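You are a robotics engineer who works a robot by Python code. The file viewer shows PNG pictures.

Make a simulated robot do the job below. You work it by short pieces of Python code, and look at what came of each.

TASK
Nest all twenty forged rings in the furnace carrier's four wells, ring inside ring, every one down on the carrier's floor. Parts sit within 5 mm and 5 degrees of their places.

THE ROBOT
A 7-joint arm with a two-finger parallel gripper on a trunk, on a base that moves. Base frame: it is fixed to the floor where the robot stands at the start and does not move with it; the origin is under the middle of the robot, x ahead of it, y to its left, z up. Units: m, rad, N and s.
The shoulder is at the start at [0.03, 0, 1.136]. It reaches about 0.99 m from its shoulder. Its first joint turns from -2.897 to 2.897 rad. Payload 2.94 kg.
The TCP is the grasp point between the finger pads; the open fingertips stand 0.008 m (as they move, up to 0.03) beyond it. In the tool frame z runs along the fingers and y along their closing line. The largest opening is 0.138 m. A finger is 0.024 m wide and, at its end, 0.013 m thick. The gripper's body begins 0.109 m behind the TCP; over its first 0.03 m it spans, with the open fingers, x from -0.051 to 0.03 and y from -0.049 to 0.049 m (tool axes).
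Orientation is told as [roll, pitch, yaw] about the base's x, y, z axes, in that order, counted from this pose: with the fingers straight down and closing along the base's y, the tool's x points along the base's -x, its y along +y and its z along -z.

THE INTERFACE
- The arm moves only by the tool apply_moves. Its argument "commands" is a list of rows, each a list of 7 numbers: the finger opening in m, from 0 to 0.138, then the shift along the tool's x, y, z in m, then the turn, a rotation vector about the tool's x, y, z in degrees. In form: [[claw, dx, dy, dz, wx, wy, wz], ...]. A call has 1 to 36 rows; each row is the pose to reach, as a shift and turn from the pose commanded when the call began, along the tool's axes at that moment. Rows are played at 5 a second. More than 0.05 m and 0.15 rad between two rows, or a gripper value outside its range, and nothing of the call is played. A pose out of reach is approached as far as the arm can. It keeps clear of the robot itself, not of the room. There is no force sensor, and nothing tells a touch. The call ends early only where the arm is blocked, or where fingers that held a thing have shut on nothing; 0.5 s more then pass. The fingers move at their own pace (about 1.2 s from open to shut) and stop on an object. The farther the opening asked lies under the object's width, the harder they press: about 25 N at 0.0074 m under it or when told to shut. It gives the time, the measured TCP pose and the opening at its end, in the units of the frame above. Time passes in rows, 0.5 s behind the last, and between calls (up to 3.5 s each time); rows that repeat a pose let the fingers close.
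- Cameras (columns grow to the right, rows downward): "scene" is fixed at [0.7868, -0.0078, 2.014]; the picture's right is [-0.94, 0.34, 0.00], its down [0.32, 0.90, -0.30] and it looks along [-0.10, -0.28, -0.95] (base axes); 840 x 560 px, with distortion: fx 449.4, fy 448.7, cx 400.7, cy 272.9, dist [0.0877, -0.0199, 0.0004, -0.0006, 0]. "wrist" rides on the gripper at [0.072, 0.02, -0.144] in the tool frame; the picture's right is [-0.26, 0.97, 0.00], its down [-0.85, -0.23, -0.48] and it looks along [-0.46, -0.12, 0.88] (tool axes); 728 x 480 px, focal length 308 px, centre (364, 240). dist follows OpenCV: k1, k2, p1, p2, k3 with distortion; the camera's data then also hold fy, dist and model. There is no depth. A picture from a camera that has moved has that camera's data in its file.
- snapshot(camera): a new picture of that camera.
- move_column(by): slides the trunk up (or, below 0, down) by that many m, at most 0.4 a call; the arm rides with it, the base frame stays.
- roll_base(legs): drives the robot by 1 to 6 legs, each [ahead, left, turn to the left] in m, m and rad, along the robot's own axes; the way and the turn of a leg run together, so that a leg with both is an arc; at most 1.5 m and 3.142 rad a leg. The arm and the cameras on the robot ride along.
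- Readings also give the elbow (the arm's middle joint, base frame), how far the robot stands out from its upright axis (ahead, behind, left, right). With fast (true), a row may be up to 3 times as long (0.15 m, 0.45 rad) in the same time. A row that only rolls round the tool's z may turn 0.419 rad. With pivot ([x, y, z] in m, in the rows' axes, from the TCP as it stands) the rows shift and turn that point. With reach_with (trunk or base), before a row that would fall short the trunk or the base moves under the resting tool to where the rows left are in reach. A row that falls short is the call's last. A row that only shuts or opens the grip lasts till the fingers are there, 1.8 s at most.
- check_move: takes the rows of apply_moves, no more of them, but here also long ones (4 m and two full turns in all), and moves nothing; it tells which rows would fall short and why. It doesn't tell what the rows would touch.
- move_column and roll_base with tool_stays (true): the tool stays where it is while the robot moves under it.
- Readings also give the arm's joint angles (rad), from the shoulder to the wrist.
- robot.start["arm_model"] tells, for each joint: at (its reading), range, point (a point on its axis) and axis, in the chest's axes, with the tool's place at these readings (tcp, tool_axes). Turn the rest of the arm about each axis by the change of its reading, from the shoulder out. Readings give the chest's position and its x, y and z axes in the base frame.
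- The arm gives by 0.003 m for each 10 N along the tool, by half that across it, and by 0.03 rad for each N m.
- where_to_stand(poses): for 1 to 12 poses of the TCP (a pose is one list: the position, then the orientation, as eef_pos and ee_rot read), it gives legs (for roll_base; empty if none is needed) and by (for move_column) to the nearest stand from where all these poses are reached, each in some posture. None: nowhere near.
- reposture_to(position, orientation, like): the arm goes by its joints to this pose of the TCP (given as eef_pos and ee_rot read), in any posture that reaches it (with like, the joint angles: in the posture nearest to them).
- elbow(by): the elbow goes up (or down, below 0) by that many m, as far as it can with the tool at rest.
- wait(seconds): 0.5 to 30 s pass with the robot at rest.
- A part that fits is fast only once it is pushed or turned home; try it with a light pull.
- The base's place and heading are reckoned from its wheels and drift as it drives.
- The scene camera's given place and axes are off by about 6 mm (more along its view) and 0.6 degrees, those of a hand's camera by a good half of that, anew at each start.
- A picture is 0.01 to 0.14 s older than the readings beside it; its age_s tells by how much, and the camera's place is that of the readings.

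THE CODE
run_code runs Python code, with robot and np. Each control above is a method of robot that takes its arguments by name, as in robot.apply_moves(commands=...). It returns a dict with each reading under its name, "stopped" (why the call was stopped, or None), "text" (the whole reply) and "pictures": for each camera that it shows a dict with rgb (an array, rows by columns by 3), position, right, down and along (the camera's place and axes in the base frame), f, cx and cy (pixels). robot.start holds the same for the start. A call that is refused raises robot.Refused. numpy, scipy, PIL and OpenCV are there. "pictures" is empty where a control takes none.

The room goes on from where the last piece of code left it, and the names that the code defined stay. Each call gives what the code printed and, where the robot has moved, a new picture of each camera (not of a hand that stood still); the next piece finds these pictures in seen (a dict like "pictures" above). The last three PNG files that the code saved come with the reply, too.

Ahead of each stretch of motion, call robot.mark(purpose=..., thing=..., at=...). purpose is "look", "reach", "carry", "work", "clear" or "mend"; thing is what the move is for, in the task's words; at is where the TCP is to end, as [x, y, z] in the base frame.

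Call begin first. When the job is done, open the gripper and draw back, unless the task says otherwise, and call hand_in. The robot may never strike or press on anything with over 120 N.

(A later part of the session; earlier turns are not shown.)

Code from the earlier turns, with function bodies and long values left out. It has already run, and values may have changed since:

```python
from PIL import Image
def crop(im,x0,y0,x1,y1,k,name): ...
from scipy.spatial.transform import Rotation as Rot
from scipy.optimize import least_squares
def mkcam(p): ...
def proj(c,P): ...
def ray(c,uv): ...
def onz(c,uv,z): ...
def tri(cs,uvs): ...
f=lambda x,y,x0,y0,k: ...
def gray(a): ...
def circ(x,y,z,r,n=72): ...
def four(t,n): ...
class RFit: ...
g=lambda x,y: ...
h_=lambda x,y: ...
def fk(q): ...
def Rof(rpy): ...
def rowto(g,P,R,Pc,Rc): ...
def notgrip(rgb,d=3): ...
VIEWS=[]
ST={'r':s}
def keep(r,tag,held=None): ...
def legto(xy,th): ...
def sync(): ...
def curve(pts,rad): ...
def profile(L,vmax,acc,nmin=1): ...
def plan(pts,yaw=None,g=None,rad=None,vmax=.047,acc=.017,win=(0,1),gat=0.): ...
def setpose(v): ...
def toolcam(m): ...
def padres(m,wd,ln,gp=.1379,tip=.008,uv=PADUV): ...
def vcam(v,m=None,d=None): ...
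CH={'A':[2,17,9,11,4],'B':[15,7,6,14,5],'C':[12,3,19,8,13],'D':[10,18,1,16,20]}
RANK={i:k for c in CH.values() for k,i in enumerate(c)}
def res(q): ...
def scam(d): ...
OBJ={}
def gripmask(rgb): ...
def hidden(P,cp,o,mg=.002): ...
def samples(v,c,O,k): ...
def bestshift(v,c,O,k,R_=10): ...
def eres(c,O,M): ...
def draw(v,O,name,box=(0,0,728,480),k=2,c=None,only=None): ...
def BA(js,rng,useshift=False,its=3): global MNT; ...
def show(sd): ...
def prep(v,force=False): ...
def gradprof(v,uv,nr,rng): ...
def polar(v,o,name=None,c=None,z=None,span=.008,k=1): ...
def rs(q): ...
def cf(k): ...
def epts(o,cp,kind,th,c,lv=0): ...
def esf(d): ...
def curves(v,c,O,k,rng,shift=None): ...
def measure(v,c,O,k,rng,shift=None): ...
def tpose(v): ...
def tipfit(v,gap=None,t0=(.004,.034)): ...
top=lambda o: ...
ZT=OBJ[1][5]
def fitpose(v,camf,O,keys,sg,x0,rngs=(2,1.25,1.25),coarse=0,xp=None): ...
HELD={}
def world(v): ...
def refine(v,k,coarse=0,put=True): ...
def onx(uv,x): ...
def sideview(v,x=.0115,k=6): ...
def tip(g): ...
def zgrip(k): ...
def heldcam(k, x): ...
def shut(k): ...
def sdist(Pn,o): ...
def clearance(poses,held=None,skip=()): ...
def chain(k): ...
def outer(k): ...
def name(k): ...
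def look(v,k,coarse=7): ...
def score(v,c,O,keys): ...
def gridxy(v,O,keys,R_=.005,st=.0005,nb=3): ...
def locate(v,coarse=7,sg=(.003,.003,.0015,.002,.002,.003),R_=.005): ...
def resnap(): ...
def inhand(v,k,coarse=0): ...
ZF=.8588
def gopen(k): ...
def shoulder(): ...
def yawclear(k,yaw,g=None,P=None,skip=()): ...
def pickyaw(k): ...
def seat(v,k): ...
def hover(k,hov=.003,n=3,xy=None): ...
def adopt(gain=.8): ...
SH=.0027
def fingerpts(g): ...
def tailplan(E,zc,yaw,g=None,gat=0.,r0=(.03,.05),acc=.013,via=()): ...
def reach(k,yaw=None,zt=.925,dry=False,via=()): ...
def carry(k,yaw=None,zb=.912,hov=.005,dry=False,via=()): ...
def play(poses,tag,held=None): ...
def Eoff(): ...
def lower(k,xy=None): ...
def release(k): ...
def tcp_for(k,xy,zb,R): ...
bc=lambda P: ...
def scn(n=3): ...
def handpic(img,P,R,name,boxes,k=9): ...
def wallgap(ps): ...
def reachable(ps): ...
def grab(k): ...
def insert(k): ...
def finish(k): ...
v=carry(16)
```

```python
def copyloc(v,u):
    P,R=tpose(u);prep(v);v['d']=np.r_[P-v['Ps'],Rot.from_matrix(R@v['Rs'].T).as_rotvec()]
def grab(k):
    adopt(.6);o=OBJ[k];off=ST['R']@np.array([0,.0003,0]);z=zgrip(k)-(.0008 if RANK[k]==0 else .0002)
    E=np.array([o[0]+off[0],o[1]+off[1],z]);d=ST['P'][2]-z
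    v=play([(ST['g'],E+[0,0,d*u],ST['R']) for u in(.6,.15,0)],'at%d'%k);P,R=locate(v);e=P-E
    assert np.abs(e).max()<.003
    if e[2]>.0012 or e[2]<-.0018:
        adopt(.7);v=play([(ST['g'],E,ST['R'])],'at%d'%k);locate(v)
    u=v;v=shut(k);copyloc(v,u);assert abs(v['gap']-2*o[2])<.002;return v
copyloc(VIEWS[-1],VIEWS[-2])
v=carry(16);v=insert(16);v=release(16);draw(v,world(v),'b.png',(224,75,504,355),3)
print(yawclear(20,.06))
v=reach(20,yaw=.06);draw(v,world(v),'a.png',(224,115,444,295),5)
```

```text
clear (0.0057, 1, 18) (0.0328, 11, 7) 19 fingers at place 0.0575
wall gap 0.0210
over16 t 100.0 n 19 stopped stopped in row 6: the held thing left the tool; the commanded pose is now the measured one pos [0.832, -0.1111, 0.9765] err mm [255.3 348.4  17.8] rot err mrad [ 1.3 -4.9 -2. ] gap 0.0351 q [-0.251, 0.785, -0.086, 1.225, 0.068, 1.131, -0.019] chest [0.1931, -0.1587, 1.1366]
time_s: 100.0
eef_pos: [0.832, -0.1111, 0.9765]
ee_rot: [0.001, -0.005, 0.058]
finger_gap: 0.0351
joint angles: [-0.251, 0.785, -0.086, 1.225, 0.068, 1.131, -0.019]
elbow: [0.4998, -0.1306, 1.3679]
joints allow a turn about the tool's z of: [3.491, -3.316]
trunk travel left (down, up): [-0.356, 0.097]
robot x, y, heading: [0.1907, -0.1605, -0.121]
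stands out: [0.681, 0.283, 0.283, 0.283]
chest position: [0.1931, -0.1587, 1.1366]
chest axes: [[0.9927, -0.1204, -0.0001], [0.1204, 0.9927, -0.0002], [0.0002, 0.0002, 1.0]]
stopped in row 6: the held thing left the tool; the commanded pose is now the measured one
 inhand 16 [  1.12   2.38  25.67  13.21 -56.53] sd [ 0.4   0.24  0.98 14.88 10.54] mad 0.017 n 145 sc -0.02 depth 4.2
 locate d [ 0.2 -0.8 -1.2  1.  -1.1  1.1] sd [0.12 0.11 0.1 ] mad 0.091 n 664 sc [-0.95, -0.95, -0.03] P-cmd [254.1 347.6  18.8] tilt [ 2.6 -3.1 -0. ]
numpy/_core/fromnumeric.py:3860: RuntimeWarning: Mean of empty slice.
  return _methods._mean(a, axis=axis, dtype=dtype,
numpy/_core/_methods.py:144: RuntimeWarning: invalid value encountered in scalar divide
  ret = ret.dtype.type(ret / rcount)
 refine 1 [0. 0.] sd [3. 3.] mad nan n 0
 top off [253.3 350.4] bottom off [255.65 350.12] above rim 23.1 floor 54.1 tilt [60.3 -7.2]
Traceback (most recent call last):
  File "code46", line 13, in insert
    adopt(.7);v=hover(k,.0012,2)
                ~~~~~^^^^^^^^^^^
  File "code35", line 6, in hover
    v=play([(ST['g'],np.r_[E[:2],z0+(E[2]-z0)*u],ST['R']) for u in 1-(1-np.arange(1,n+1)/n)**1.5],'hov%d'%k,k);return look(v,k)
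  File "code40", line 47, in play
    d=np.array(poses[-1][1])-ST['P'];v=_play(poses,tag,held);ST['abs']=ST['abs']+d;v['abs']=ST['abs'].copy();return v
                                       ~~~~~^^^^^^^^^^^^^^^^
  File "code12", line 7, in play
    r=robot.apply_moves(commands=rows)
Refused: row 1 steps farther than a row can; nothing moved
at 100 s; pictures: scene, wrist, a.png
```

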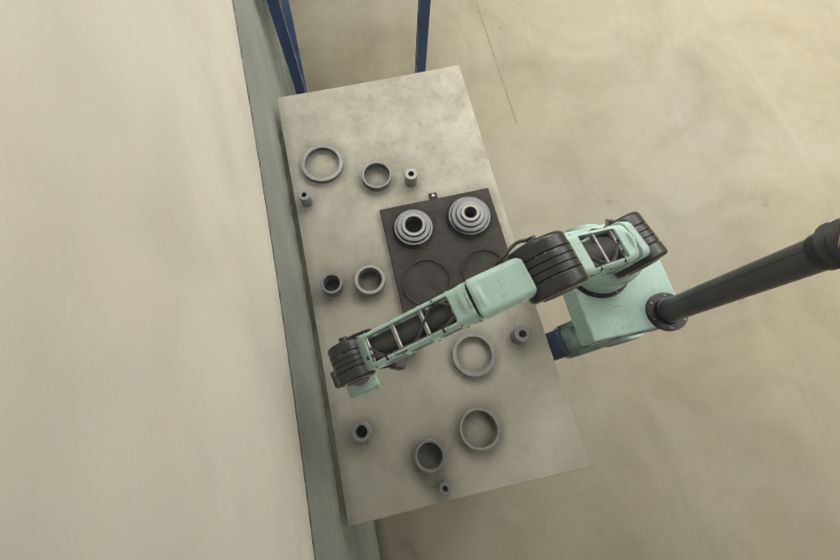

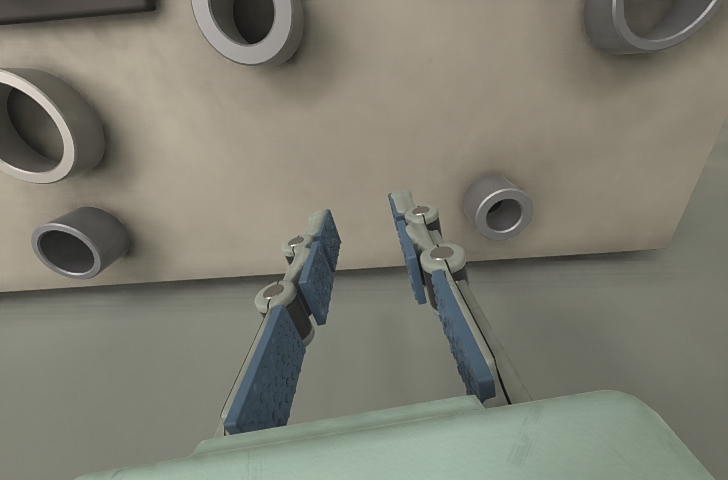

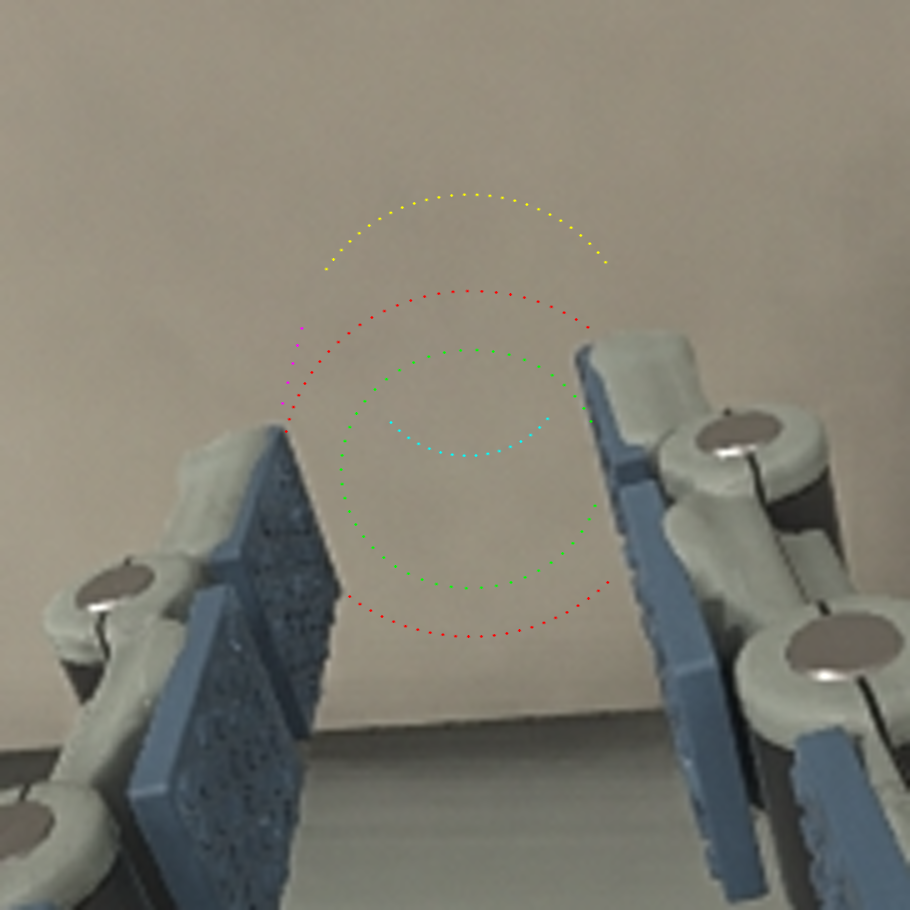

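```python
_play2=play
def play(poses,tag,held=None):
    v=_play2(poses,tag,held)
    assert not ST['r']['stopped'],'STOPPED'
    return v
V=lambda t:[v for v in VIEWS if v['tag']==t][-1]
Image.fromarray(np.vstack([sideview(V(t))[380:,330:1050] for t in('shut1','shut14','shut16')])).save('a.png')
Image.fromarray(np.vstack([sideview(V(t),0)[500:,330:1050] for t in('shut1','shut14','over14','shut16')])).save('b.png')
crop(V('shut16')['rgb'],285,155,435,265,8,'c.png')
print([(g,round(tip(g)*1000,1)) for g in(.067,.052,.047,.035)])
```

```text
[(0.067, np.float64(28.3)), (0.052, np.float64(29.6)), (0.047, np.float64(29.8)), (0.035, np.float64(30.1))]
at 100 s; pictures: a.png, b.png, c.png
```

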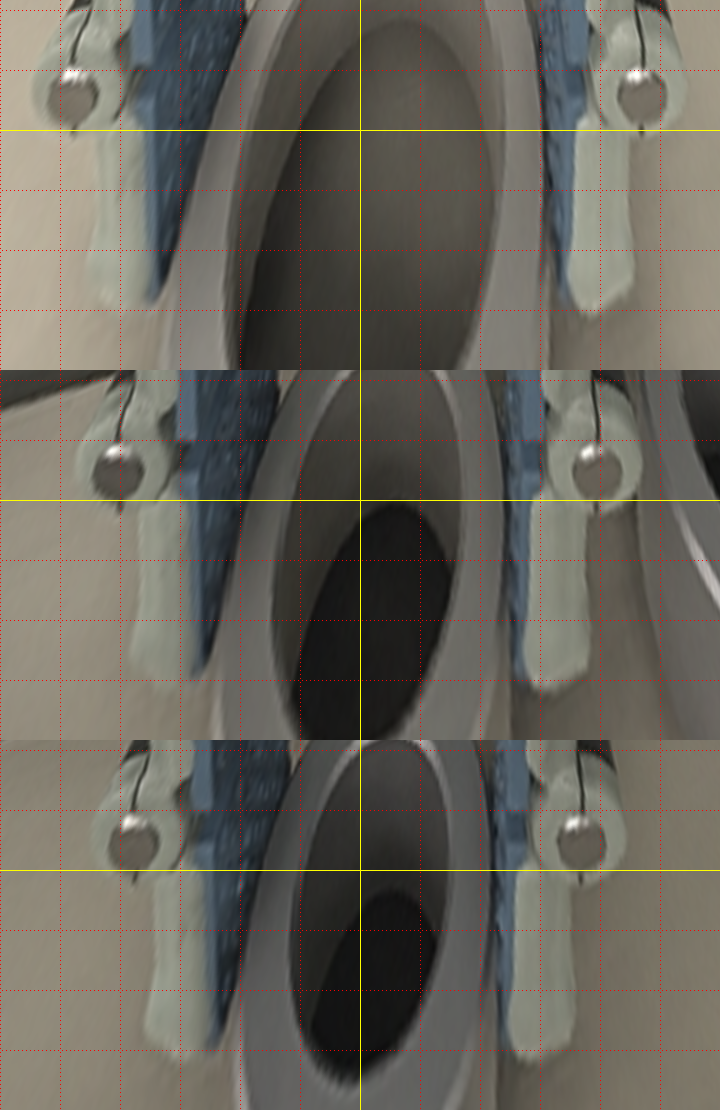

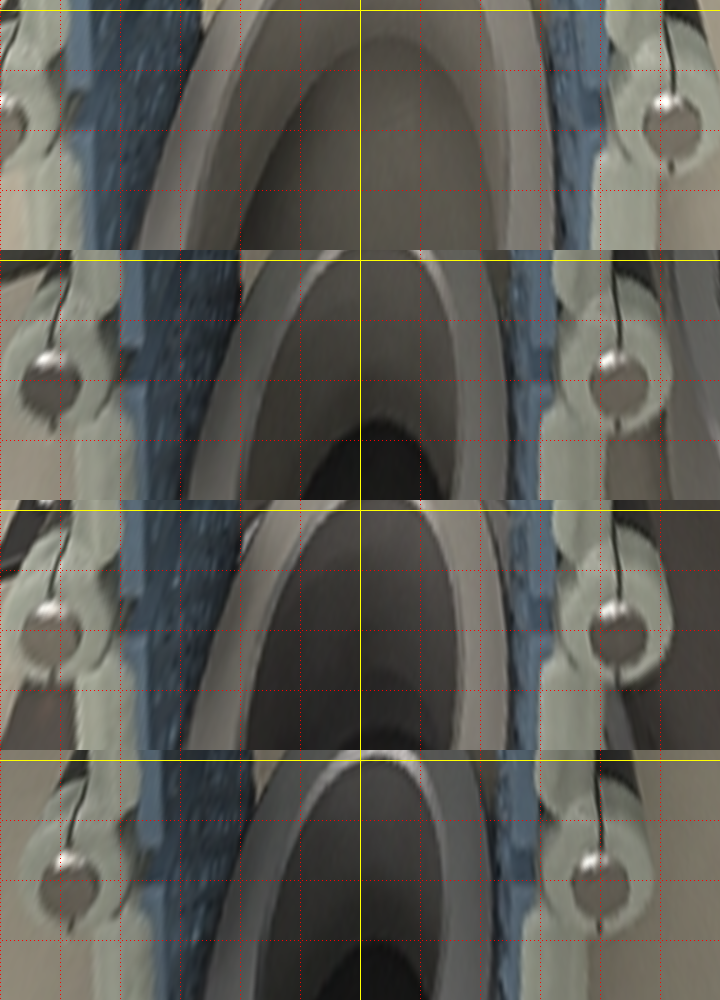

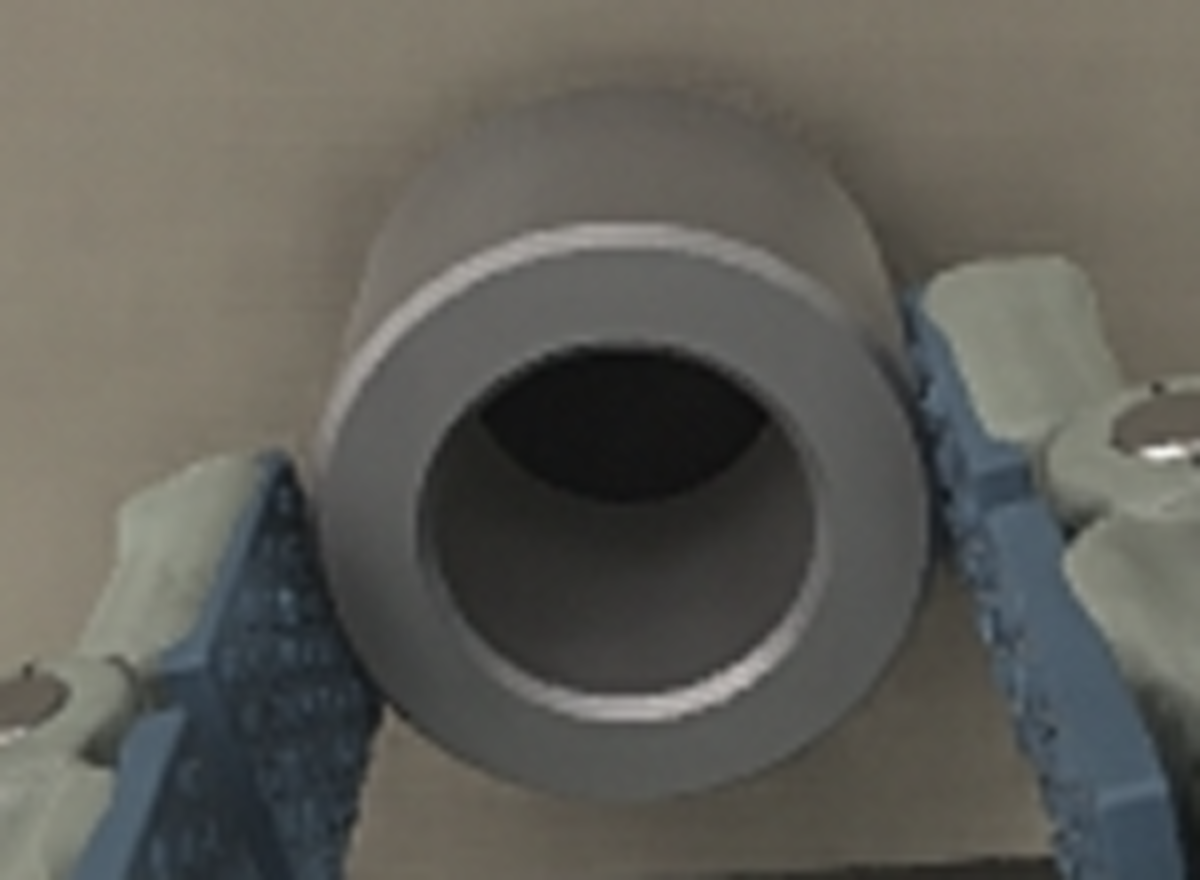

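```python
v=resnap();v['held']=None;prep(v);v['d']=VIEWS[-2]['d'].copy()
old=OBJ[16][:2].copy();OBJ[16][:2]=onz(vcam(v),(504,215),ZT+.039)[0][:2]
P,R=locate(v);refine(v,16,4);print(OBJ[16],OBJ[16][:2]-old)
def standing(v,k):
    O=world(v);c=vcam(v);T=top(O[k])
    def cf_(x):
        Rr=Rot.from_rotvec([x[3],x[4],0]).as_matrix();return dict(c,p=T+Rr.T@(c['p']-T-x[:3]),R=Rr.T@c['R'])
    return fitpose(v,cf_,O,[k],[.003,.003,.004,.06,.06],np.zeros(5),(2.5,2,1.5,1.25,1))
print(standing(v,16))
ST['P']=P.copy();ST['R']=Rof([.0012,-.004,.0595]);ST['yaw']=.0595;ST['abs']=ST['P'].copy();EW={}
draw(v,world(v),'a.png')
```

```text
locate d [ 0.2 -0.7 -1.3  0.6 -0.2  1.2] sd [0.12 0.11 0.09] mad 0.131 n 806 sc [-0.82, -0.82, -0.01] P-cmd [254.1 347.7  18.7] tilt [ 2.2 -2.2  0.1]
 refine 16 [0.54 0.  ] sd [0.12 0.12] mad 0.085 n 141
[ 0.8798 -0.0036  0.0234  0.0142  0.039   0.8467] [-0.0097  0.0262]
(array([ 0.    ,  0.    , -0.    , -0.0002,  0.0067]), array([0.0005, 0.0004, 0.001 , 0.0101, 0.0093]), 0.07183958993076846, 141)
at 100 s; pictures: a.png
```

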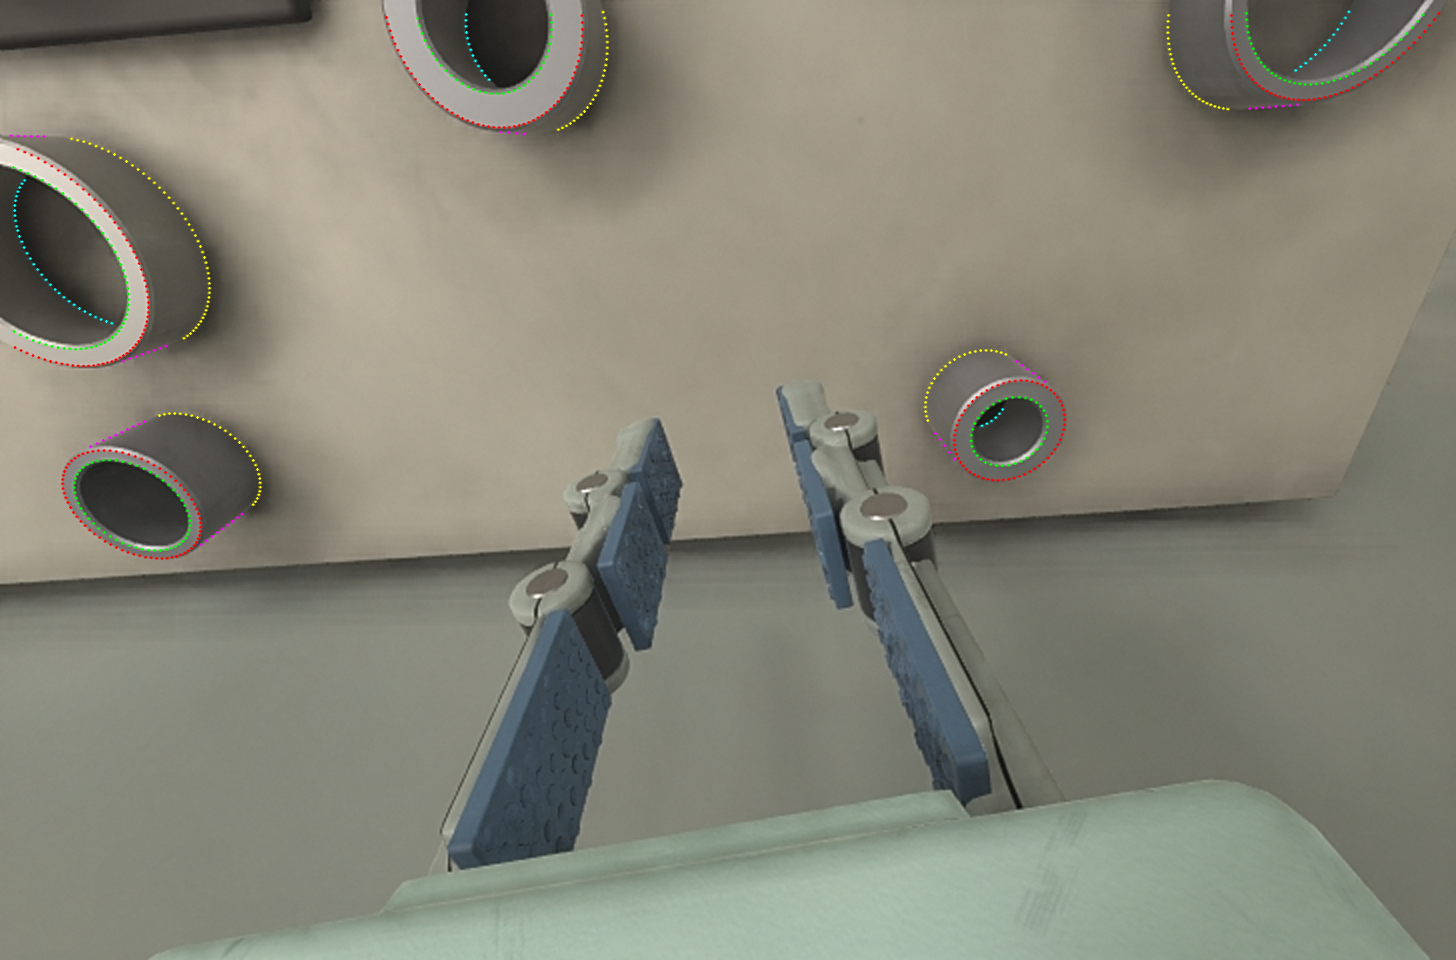

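```python
DEP=.0072
k=16;o=OBJ[k];E=np.array([o[0],o[1],zgrip(k)+.018])
ps=plan([[*E[:2],E[2]+.025],E+[0,0,.002]],yaw=.06,g=gopen(k),rad=[(.06,.022)],acc=.013);ps+=[(ps[-1][0],E,ps[-1][2])]
print(clearance(ps));reachable(ps)
robot.mark(purpose='mend',thing=name(k),at=[float(o[0]),float(o[1]),float(zgrip(k))])
v=play(ps,'pre16');locate(v);refine(v,k);v=grab(16)
crop(v['rgb'],285,155,435,265,8,'c.png')
```

```text
(0.0107, 16, 7)
wall gap 0.0340
pre16 t 102.4 n 8 stopped None pos [0.8811, -0.0042, 0.9254] err mm [ 1.3 -0.6 -1. ] rot err mrad [ 1.3 -4.9 -2. ] gap 0.0591 q [-0.384, 1.077, -0.07, 0.819, 0.065, 1.244, 0.148] chest [0.193, -0.1589, 1.1366]
 locate d [-1.   0.1 -0.6  0.  -0.6  2. ] sd [0.18 0.11 0.33] mad 0.052 n 200 sc [-0.97, -0.97, -0.97] P-cmd [-0.5 -0.1 -0.7] tilt [ 0.4 -2.5  0.9]
 refine 16 [ 0.01 -0.  ] sd [0.07 0.07] mad 0.047 n 181
at16 t 103.3 n 3 stopped None pos [0.8812, -0.0019, 0.9086] err mm [1.4 1.4 0.4] rot err mrad [ 1.2 -2.9 -2. ] gap 0.0591 q [-0.387, 1.098, -0.07, 0.829, 0.066, 1.215, 0.152] chest [0.1929, -0.1589, 1.1366]
 locate d [ 0.6  0.8 -0.1 -0.  -0.6  1.1] sd [0.16 0.08 0.32] mad 0.058 n 202 sc [-0.94, -0.93, -0.93] P-cmd [-0.7  1.6 -0.4] tilt [ 0.7 -1.3 -0.7]
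 before [-0.58 -1.96 22.06]
shut16 t 104.1 n 1 stopped None pos [0.8813, -0.0018, 0.9085] err mm [1.5 1.5 0.3] rot err mrad [ 1.2 -2.9 -2. ] gap 0.0461 q [-0.387, 1.098, -0.07, 0.829, 0.065, 1.215, 0.154] chest [0.193, -0.1589, 1.1366]
 inhand 16 [-0.73 -0.38 21.96 -0.09  5.47] sd [0.18 0.1  0.43 7.02 4.99] mad 0.040 n 167 sc -0.99 depth 7.9
at 104 s; pictures: scene, wrist, c.png
```

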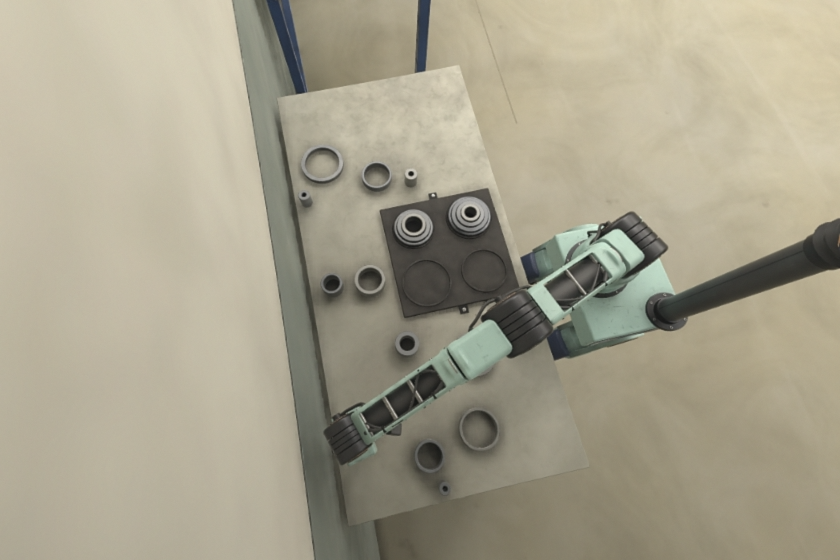

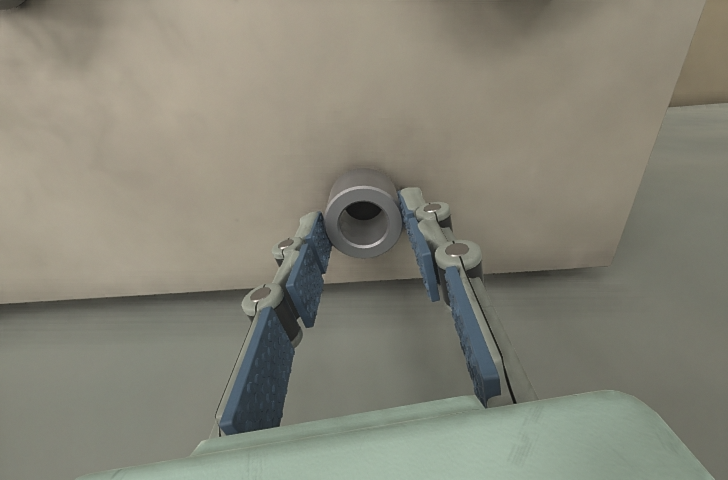

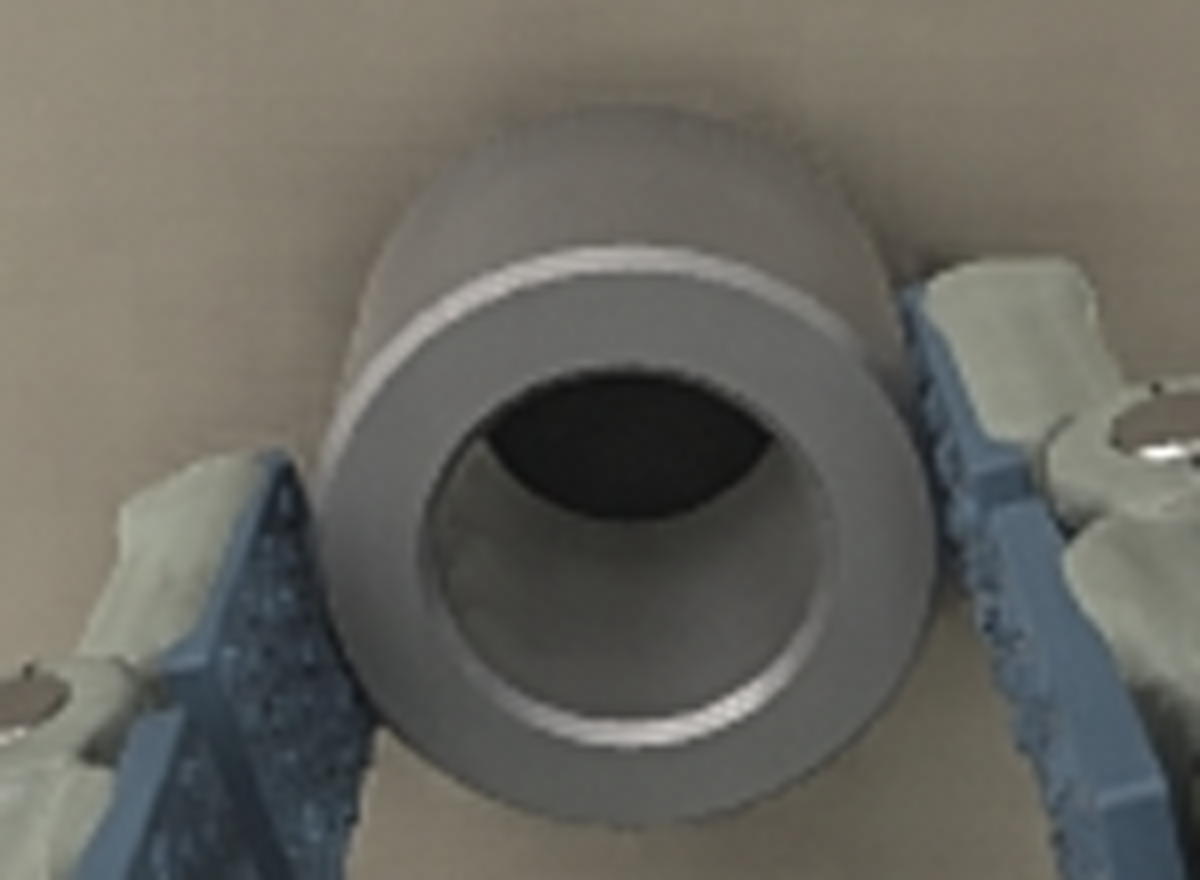

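```python
def carry(k,yaw=None,zb=.912,hov=.005,dry=False,via=(),acc=.009):
    yaw=ST['yaw'] if yaw is None else yaw;t=OBJ[outer(k)];R=Rof([0,0,yaw]);n=chain(k)
    if not dry:
        if n in EW: ST['P']=ST['P']+(EW[n]-Eoff())*[1,1,0]
        else: adopt(.5)
    E=tcp_for(k,t[:2],t[4]+t[5]+hov+.0007,R);zc=max(zb+OBJ[k][4]+HELD[k][2],E[2]+.018)
    ps=tailplan(E,zc,yaw,acc=acc,via=via)
    cl=clearance(ps,k);F=tcp_for(k,t[:2],ZF,R);fc=yawclear(k,yaw,2*OBJ[k][2]+.009,F,['w'+n]+CH[n]);c2=clearance(ps,k,['w'+n]+CH[n][:RANK[k]]);print('clear',cl,c2,len(ps),'fingers at place %.4f'%fc)
    if dry: return
    reachable(ps);assert cl[0]>.0045 and fc>.004 and c2[0]>.012
    robot.mark(purpose='carry',thing=name(k),at=[float(a) for a in F])
    v=play(ps,'over%d'%k,k);return look(v,k)
robot.mark(purpose='carry',thing=name(16),at=[float(a) for a in tcp_for(16,OBJ[1][:2],ZF,ST['R'])])
h0=HELD[16].copy();u=VIEWS[-1]
v=play([(ST['g'],ST['P']+[0,0,z],ST['R']) for z in(.003,.008)],'lift16',16);inhand(v,16);copyloc(v,u);v['d'][2]+=.008
assert np.abs(HELD[16]-h0)[:3].max()<.0006
v=carry(16)
```

```text
lift16 t 105.0 n 2 stopped None pos [0.8814, -0.0025, 0.9182] err mm [1.6 0.8 2. ] rot err mrad [ 1.2 -2.9 -2. ] gap 0.0461 q [-0.386, 1.091, -0.07, 0.815, 0.065, 1.234, 0.152] chest [0.1933, -0.1588, 1.1366]
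 inhand 16 [-0.73 -0.37 21.95  1.01  5.92] sd [0.17 0.09 0.4  6.36 4.44] mad 0.030 n 167 sc -1.14 depth 7.9
clear (0.0057, 1, 19) (0.028, 11, 8) 20 fingers at place 0.0567
wall gap 0.0345
over16 t 109.4 n 20 stopped None pos [0.5782, -0.4609, 0.9563] err mm [ 2.5 -1.3 -0.1] rot err mrad [-1.2  3.9  1. ] gap 0.0461 q [0.436, 0.456, -0.173, 1.881, 0.099, 0.813, -0.841] chest [0.1932, -0.1591, 1.1366]
 inhand 16 [-0.66 -0.35 21.85  1.63  8.88] sd [0.17 0.09 0.41 6.92 4.52] mad 0.054 n 168 sc -1.07 depth 8.0
 locate d [-0.6 -2.1 -0.8  0.5 -1.1  2.1] sd [0.07 0.07 0.06] mad 0.100 n 1524 sc [-0.68, -0.68, -0.62] P-cmd [ 1.5 -2.3 -0.1] tilt [-1.8  2.9  0.5]
 refine 1 [-0.15 -0.1 ] sd [0.1  0.13] mad 0.063 n 95
 top off [ 1.72 -2.14] bottom off [ 1.26 -2.3 ] above rim 5.7 floor 36.7 tilt [-11.7  -4. ]
at 109 s; pictures: scene, wrist, a.png
```

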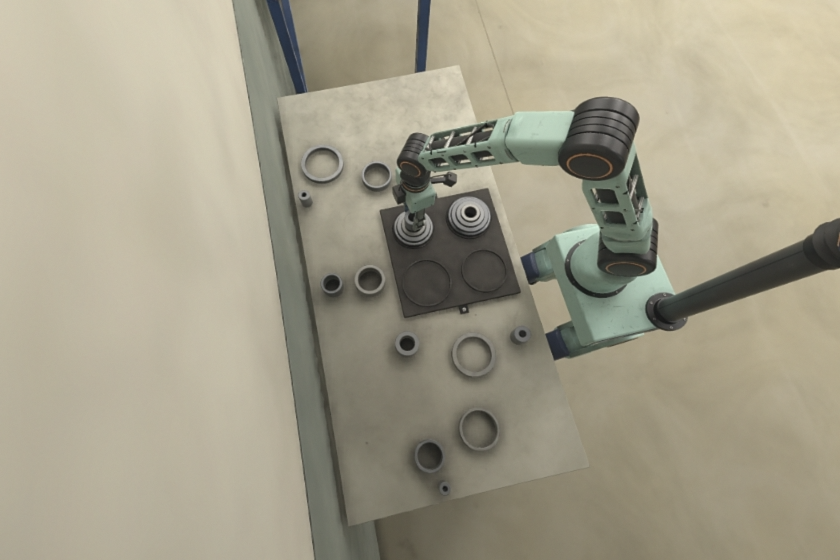

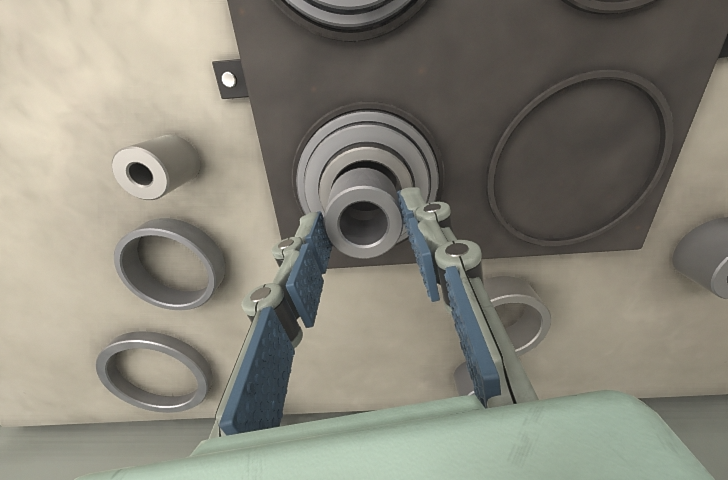

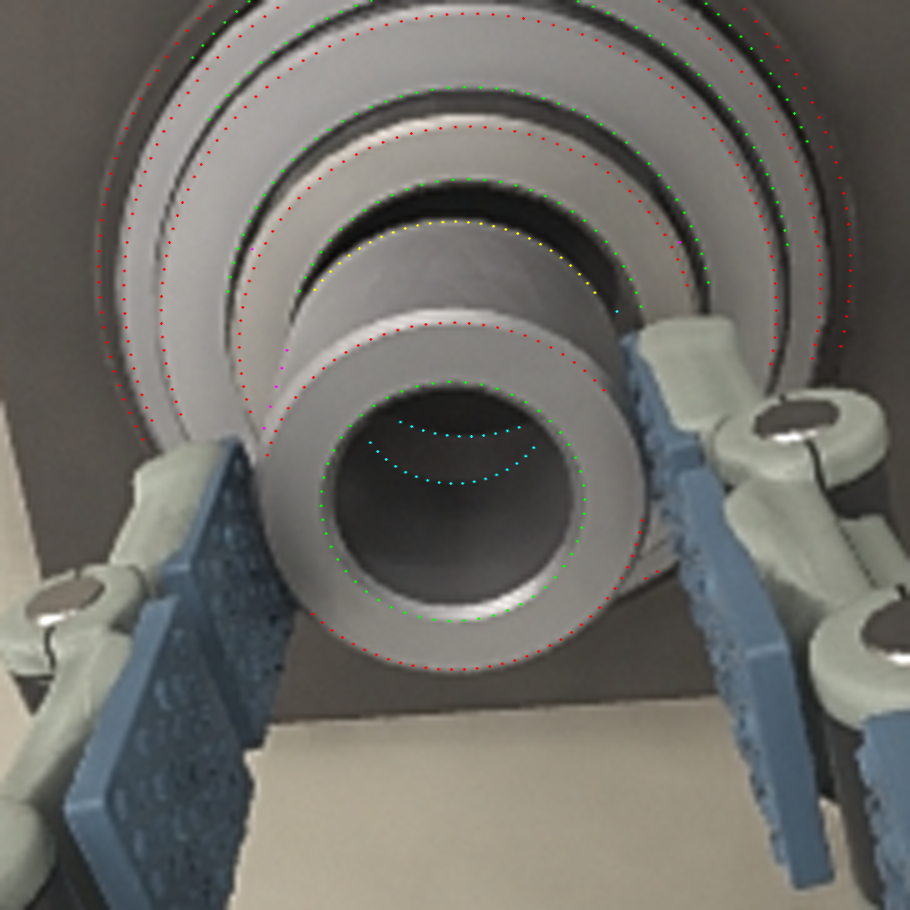

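```python
def release(k):
    v=VIEWS[-1];dz=v['B'][2]-ZF;assert dz<.0045;o=OBJ[k];o[:2]=(v['T'][:2]+v['B'][:2])/2;o[5]=ZF;EW[chain(k)]=Eoff().copy()
    robot.mark(purpose='clear',thing=name(k),at=[float(a) for a in ST['P']])
    gs=([2*o[2]-.0012] if dz>.0018 else [])+[2*o[2]+.009]
    v=play([(g,ST['P'],ST['R']) for g in gs],'open%d'%k);locate(v);seat(v,k);draw(v,world(v),'b.png',(244,85,484,325),3);return v
v=insert(16);v=release(16)
DEP=.0068
print(yawclear(20,.06))
v=reach(20,yaw=.06 if yawclear(20,.06)>.006 else .6);draw(v,world(v),'a.png',(254,125,444,295),6)
```

```text
hov16 t 110.1 n 2 stopped None pos [0.5776, -0.4584, 0.9514] err mm [ 1.6  1.1 -0.4] rot err mrad [-1.2  2.9  0. ] gap 0.0461 q [0.435, 0.457, -0.171, 1.894, 0.101, 0.799, -0.84] chest [0.1933, -0.1591, 1.1366]
 inhand 16 [-0.64 -0.34 21.8   0.39 10.61] sd [0.17 0.1  0.41 7.28 4.97] mad 0.060 n 167 sc -0.95 depth 8.1
 locate d [-0.5 -1.1 -0.3 -0.2 -0.9  1.2] sd [0.07 0.06 0.06] mad 0.098 n 1548 sc [-0.67, -0.67, -0.23] P-cmd [-0.5 -0.   1.1] tilt [-1.8  2.9  0.4]
 refine 1 [-0.14  0.02] sd [0.1  0.13] mad 0.049 n 95
 top off [-0.11  0.02] bottom off [-0.63 -0.08] above rim 2.3 floor 33.3 tilt [-13.5  -2.8]
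hov16 t 111.0 n 3 stopped None pos [0.578, -0.459, 0.9453] err mm [ 2.   0.5 -0.3] rot err mrad [-1.2  3.9 -1. ] gap 0.0461 q [0.438, 0.471, -0.169, 1.897, 0.103, 0.782, -0.843] chest [0.1933, -0.1591, 1.1366]
 inhand 16 [-0.77 -0.39 22.11  2.27  3.94] sd [0.2  0.1  0.47 7.79 5.62] mad 0.067 n 169 sc -0.83 depth 7.8
 locate d [-1.2 -0.3 -1.  -0.5 -0.6  0.3] sd [0.06 0.06 0.05] mad 0.097 n 1530 sc [-0.69, -0.69, -0.22] P-cmd [-0.1 -0.1 -0.7] tilt [-1.6  2.9  0.4]
 refine 1 [-0.08 -0.  ] sd [0.09 0.13] mad 0.162 n 83
 top off [ 0.46 -0.02] bottom off [ 0.2  -0.18] above rim -6.1 floor 24.9 tilt [-6.7 -4.1]
down16 t 112.0 n 4 stopped None pos [0.5767, -0.4592, 0.9233] err mm [ 0.7 -0.2  1.2] rot err mrad [0.8 4.1 1. ] gap 0.0461 q [0.445, 0.513, -0.161, 1.909, 0.113, 0.731, -0.852] chest [0.1928, -0.1588, 1.1367]
 inhand 16 [-0.94 -0.46 22.68  2.93  0.32] sd [0.22 0.11 0.55 8.63 5.97] mad 0.094 n 169 sc -0.7 depth 7.2
 locate d [-0.8 -1.  -0.1 -0.   0.6  1.3] sd [0.04 0.05 0.04] mad 0.103 n 1604 sc [-0.73, -0.73, -0.01] P-cmd [-0.9 -0.4  0.3] tilt [-0.8  3.2  0.7]
 refine 1 [-0.14 -0.04] sd [0.07 0.12] mad 0.097 n 105
 top off [-0.14  0.1 ] bottom off [-0.28 -0.04] above rim -29.1 floor 1.9 tilt [-3.4 -3.7]
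open16 t 112.8 n 2 stopped None pos [0.5771, -0.4592, 0.9228] err mm [ 1.1 -0.2  0.7] rot err mrad [0.9 2.1 1. ] gap 0.0559 q [0.447, 0.513, -0.159, 1.909, 0.115, 0.73, -0.853] chest [0.1929, -0.1588, 1.1366]
 locate d [-0.5 -1.5 -0.1 -0.6 -0.7  2.3] sd [0.04 0.04 0.04] mad 0.114 n 1793 sc [-0.7, -0.7, -0.05] P-cmd [-0.4 -0.6 -0.1] tilt [0.1 2.7 1.4]
 refine 1 [-0.08 -0.06] sd [0.07 0.1 ] mad 0.139 n 126
 SEAT 16 dz -0.08 (sd 0.54) tilt mrad [-1.2  0.6] off outer [-0.47  0.26] off well [-1.21 -0.9 ] mad 0.081 n 157
0.007842213926246854
clear (0.0022, 1, 0) (0.0087, 20, 19) 20
pre20 t 117.0 n 20 stopped None pos [0.7391, 0.1758, 0.9325] err mm [ 0.2  1.4 -0.3] rot err mrad [0.8 4.1 1. ] gap 0.0388 q [-0.702, 0.86, -0.002, 1.215, 0.003, 1.07, 0.518] chest [0.193, -0.1589, 1.1366]
 locate d [-1.4  1.4  0.6 -0.1 -1.4  2.6] sd [0.15 0.12 0.23] mad 0.116 n 525 sc [-0.83, -0.83, -0.03] P-cmd [-1.4  3.   1. ] tilt [-0.6  3.5  2.4]
 refine 20 [ 0.28 -0.12] sd [0.11 0.1 ] mad 0.113 n 91
at 117 s; pictures: scene, wrist, b.png, a.png
```

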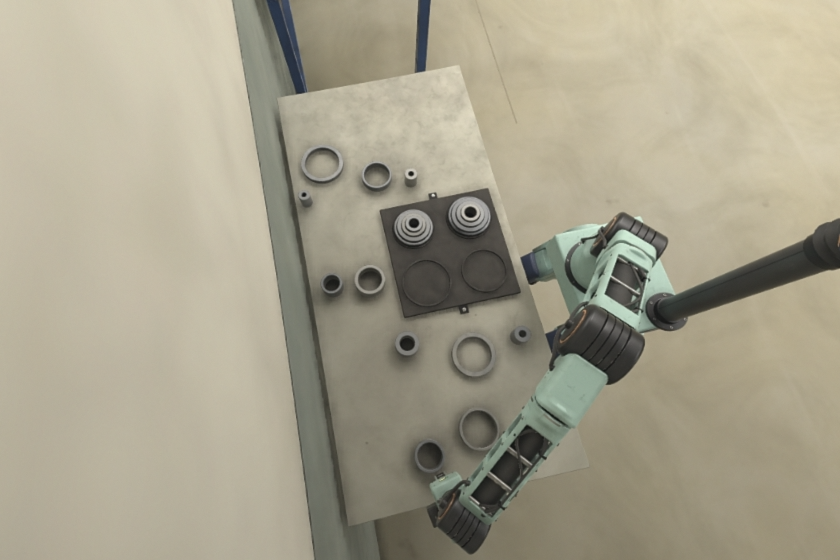

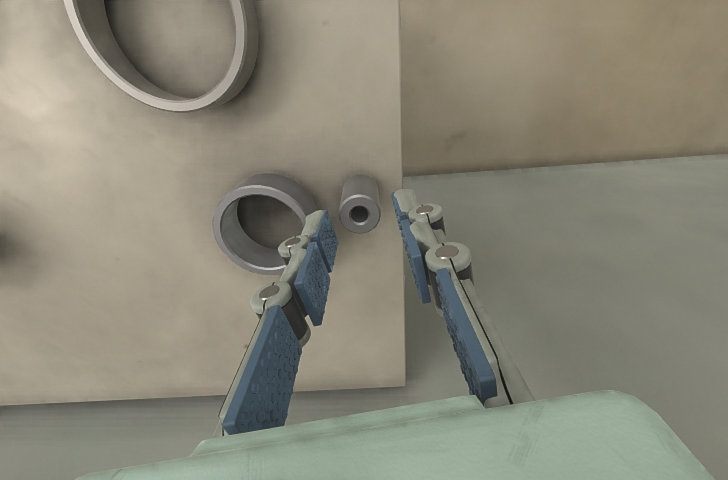

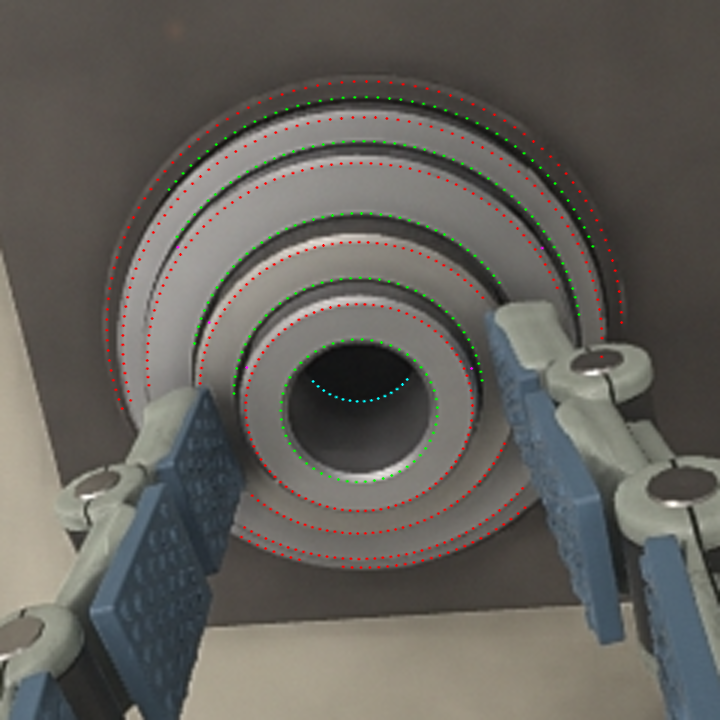

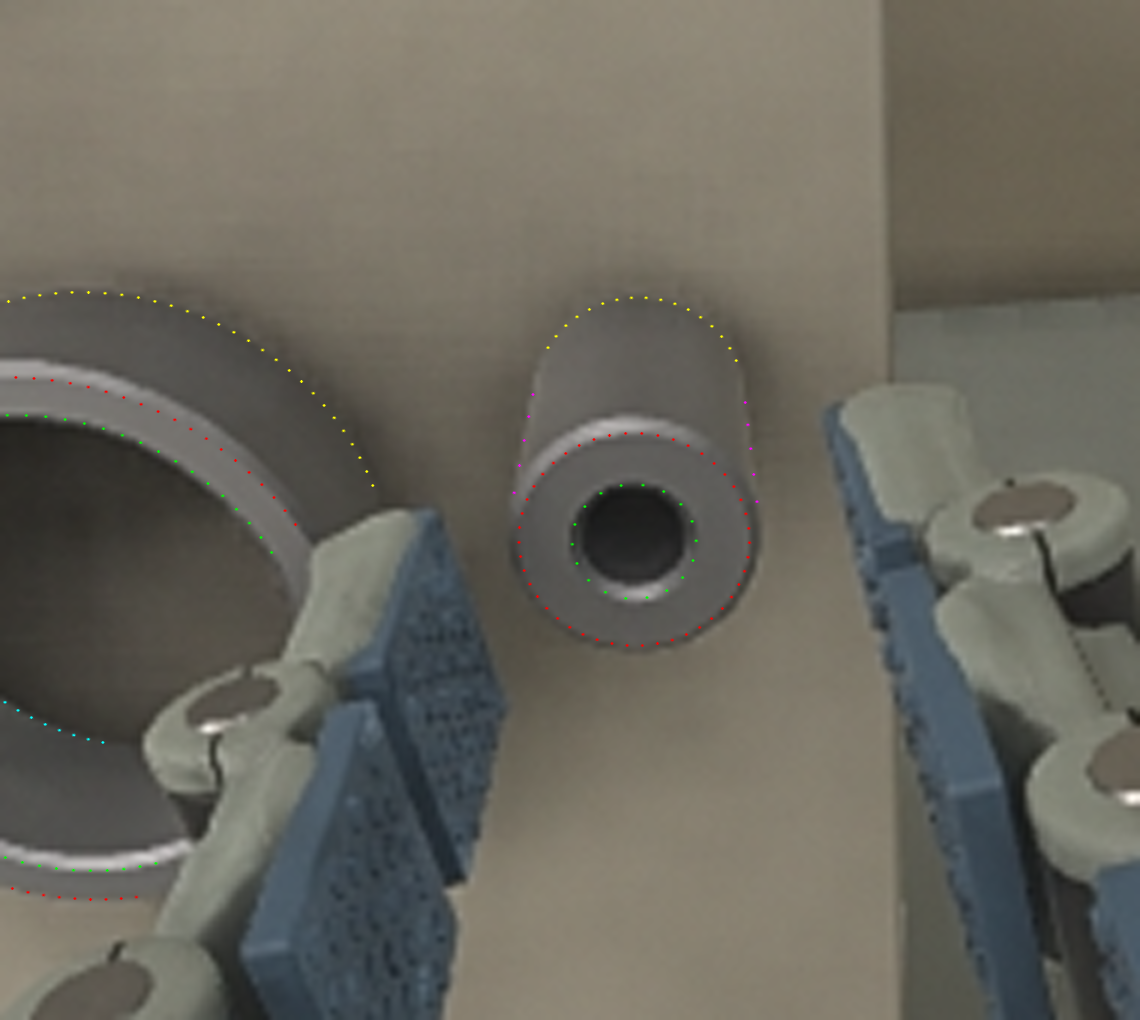

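```python
def fitshape(v,k):
    O=world(v);c=vcam(v);o=OBJ[k].copy()
    for rng in(2,1.5,1.25,1):
        O[k]=o;M=measure(v,c,O,k,rng)
        r=least_squares(lambda q:eres(c,{k:np.r_[o[:4]+q/1000,o[4:]]},M),np.zeros(4),loss='soft_l1',f_scale=.3);o=np.r_[o[:4]+r.x/1000,o[4:]]
    print(' shape',k,(o[:2]-OBJ[k][:2])*1000,o[2:4]*2000);OBJ[k][3]=o[3]
fitshape(v,20);adopt(.4);DEP=.0074
v=grab(20)
def testlift(k):
    robot.mark(purpose='carry',thing=name(k),at=[float(a) for a in tcp_for(k,OBJ[outer(k)][:2],ZF,ST['R'])])
    h0=HELD[k].copy();u=VIEWS[-1]
    v=play([(ST['g'],ST['P']+[0,0,z],ST['R']) for z in(.003,.008)],'lift%d'%k,k);inhand(v,k);copyloc(v,u);v['d'][2]+=.008
    assert np.abs(HELD[k]-h0)[:3].max()<.001
testlift(20);v=carry(20,via=[(.64,-.15)])
```

```text
shape 20 [ 0.     -0.0117] [27.0597 11.19  ]
at20 t 117.9 n 3 stopped None pos [0.7417, 0.1729, 0.9174] err mm [ 2.5 -1.6  1.4] rot err mrad [0.8 4.1 1. ] gap 0.0388 q [-0.695, 0.885, -0.002, 1.22, 0.003, 1.038, 0.511] chest [0.193, -0.1589, 1.1366]
 locate d [-0.1 -0.4  0.8  1.7 -0.8  1.9] sd [0.11 0.09 0.19] mad 0.132 n 524 sc [-0.9, -0.9, -0.03] P-cmd [ 1.4 -0.3  0.4] tilt [-0.9  2.8  1.2]
 before [ 1.35  0.12 22.7 ]
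shut20 t 118.7 n 1 stopped None pos [0.7417, 0.1731, 0.9174] err mm [ 2.5 -1.4  1.4] rot err mrad [0.8 4.1 1. ] gap 0.0271 q [-0.695, 0.887, -0.002, 1.22, 0.003, 1.038, 0.511] chest [0.193, -0.1589, 1.1366]
 inhand 20 [ 1.68 -0.34 21.84 -0.51  1.25] sd [0.4  0.16 0.92 7.79 7.34] mad 0.068 n 80 sc -1.0 depth 8.0
lift20 t 119.5 n 2 stopped None pos [0.7429, 0.1721, 0.9238] err mm [ 3.7 -2.4 -0.2] rot err mrad [0.8 4.1 1. ] gap 0.0271 q [-0.693, 0.873, -0.002, 1.222, 0.003, 1.051, 0.51] chest [0.193, -0.1589, 1.1366]
 inhand 20 [ 1.74 -0.32 21.73  0.43  1.07] sd [0.39 0.15 0.91 7.72 8.09] mad 0.067 n 82 sc -1.01 depth 8.1
clear (0.0057, 16, 22) (0.0171, 19, 0) 23 fingers at place 0.0683
over20 t 124.4 n 23 stopped None pos [0.5795, -0.4586, 0.9721] err mm [ 2.   0.7 -0.1] rot err mrad [-0.2  3.  -2. ] gap 0.0271 q [0.351, 0.435, -0.272, 1.869, 0.147, 0.859, -0.876] chest [0.1938, -0.1597, 1.1359]
 inhand 20 [ 1.74 -0.32 21.71 -0.38  5.05] sd [0.43 0.17 1.02 7.51 6.33] mad 0.050 n 78 sc -1.06 depth 8.2
 locate d [-0.6 -0.5 -0.4 -0.1 -0.9  0.4] sd [0.08 0.07 0.06] mad 0.106 n 1649 sc [-0.62, -0.62, -0.17] P-cmd [ 0.3 -0.3  0. ] tilt [0.2 3.6 0.3]
 refine 16 [-0.06 -0.03] sd [0.14 0.15] mad 0.093 n 63
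 top off [ 0.33 -0.27] bottom off [-0.08 -0.26] above rim 5.7 floor 44.7 tilt [-8.6  0.3]
at 124 s; pictures: scene, wrist, a.png
```

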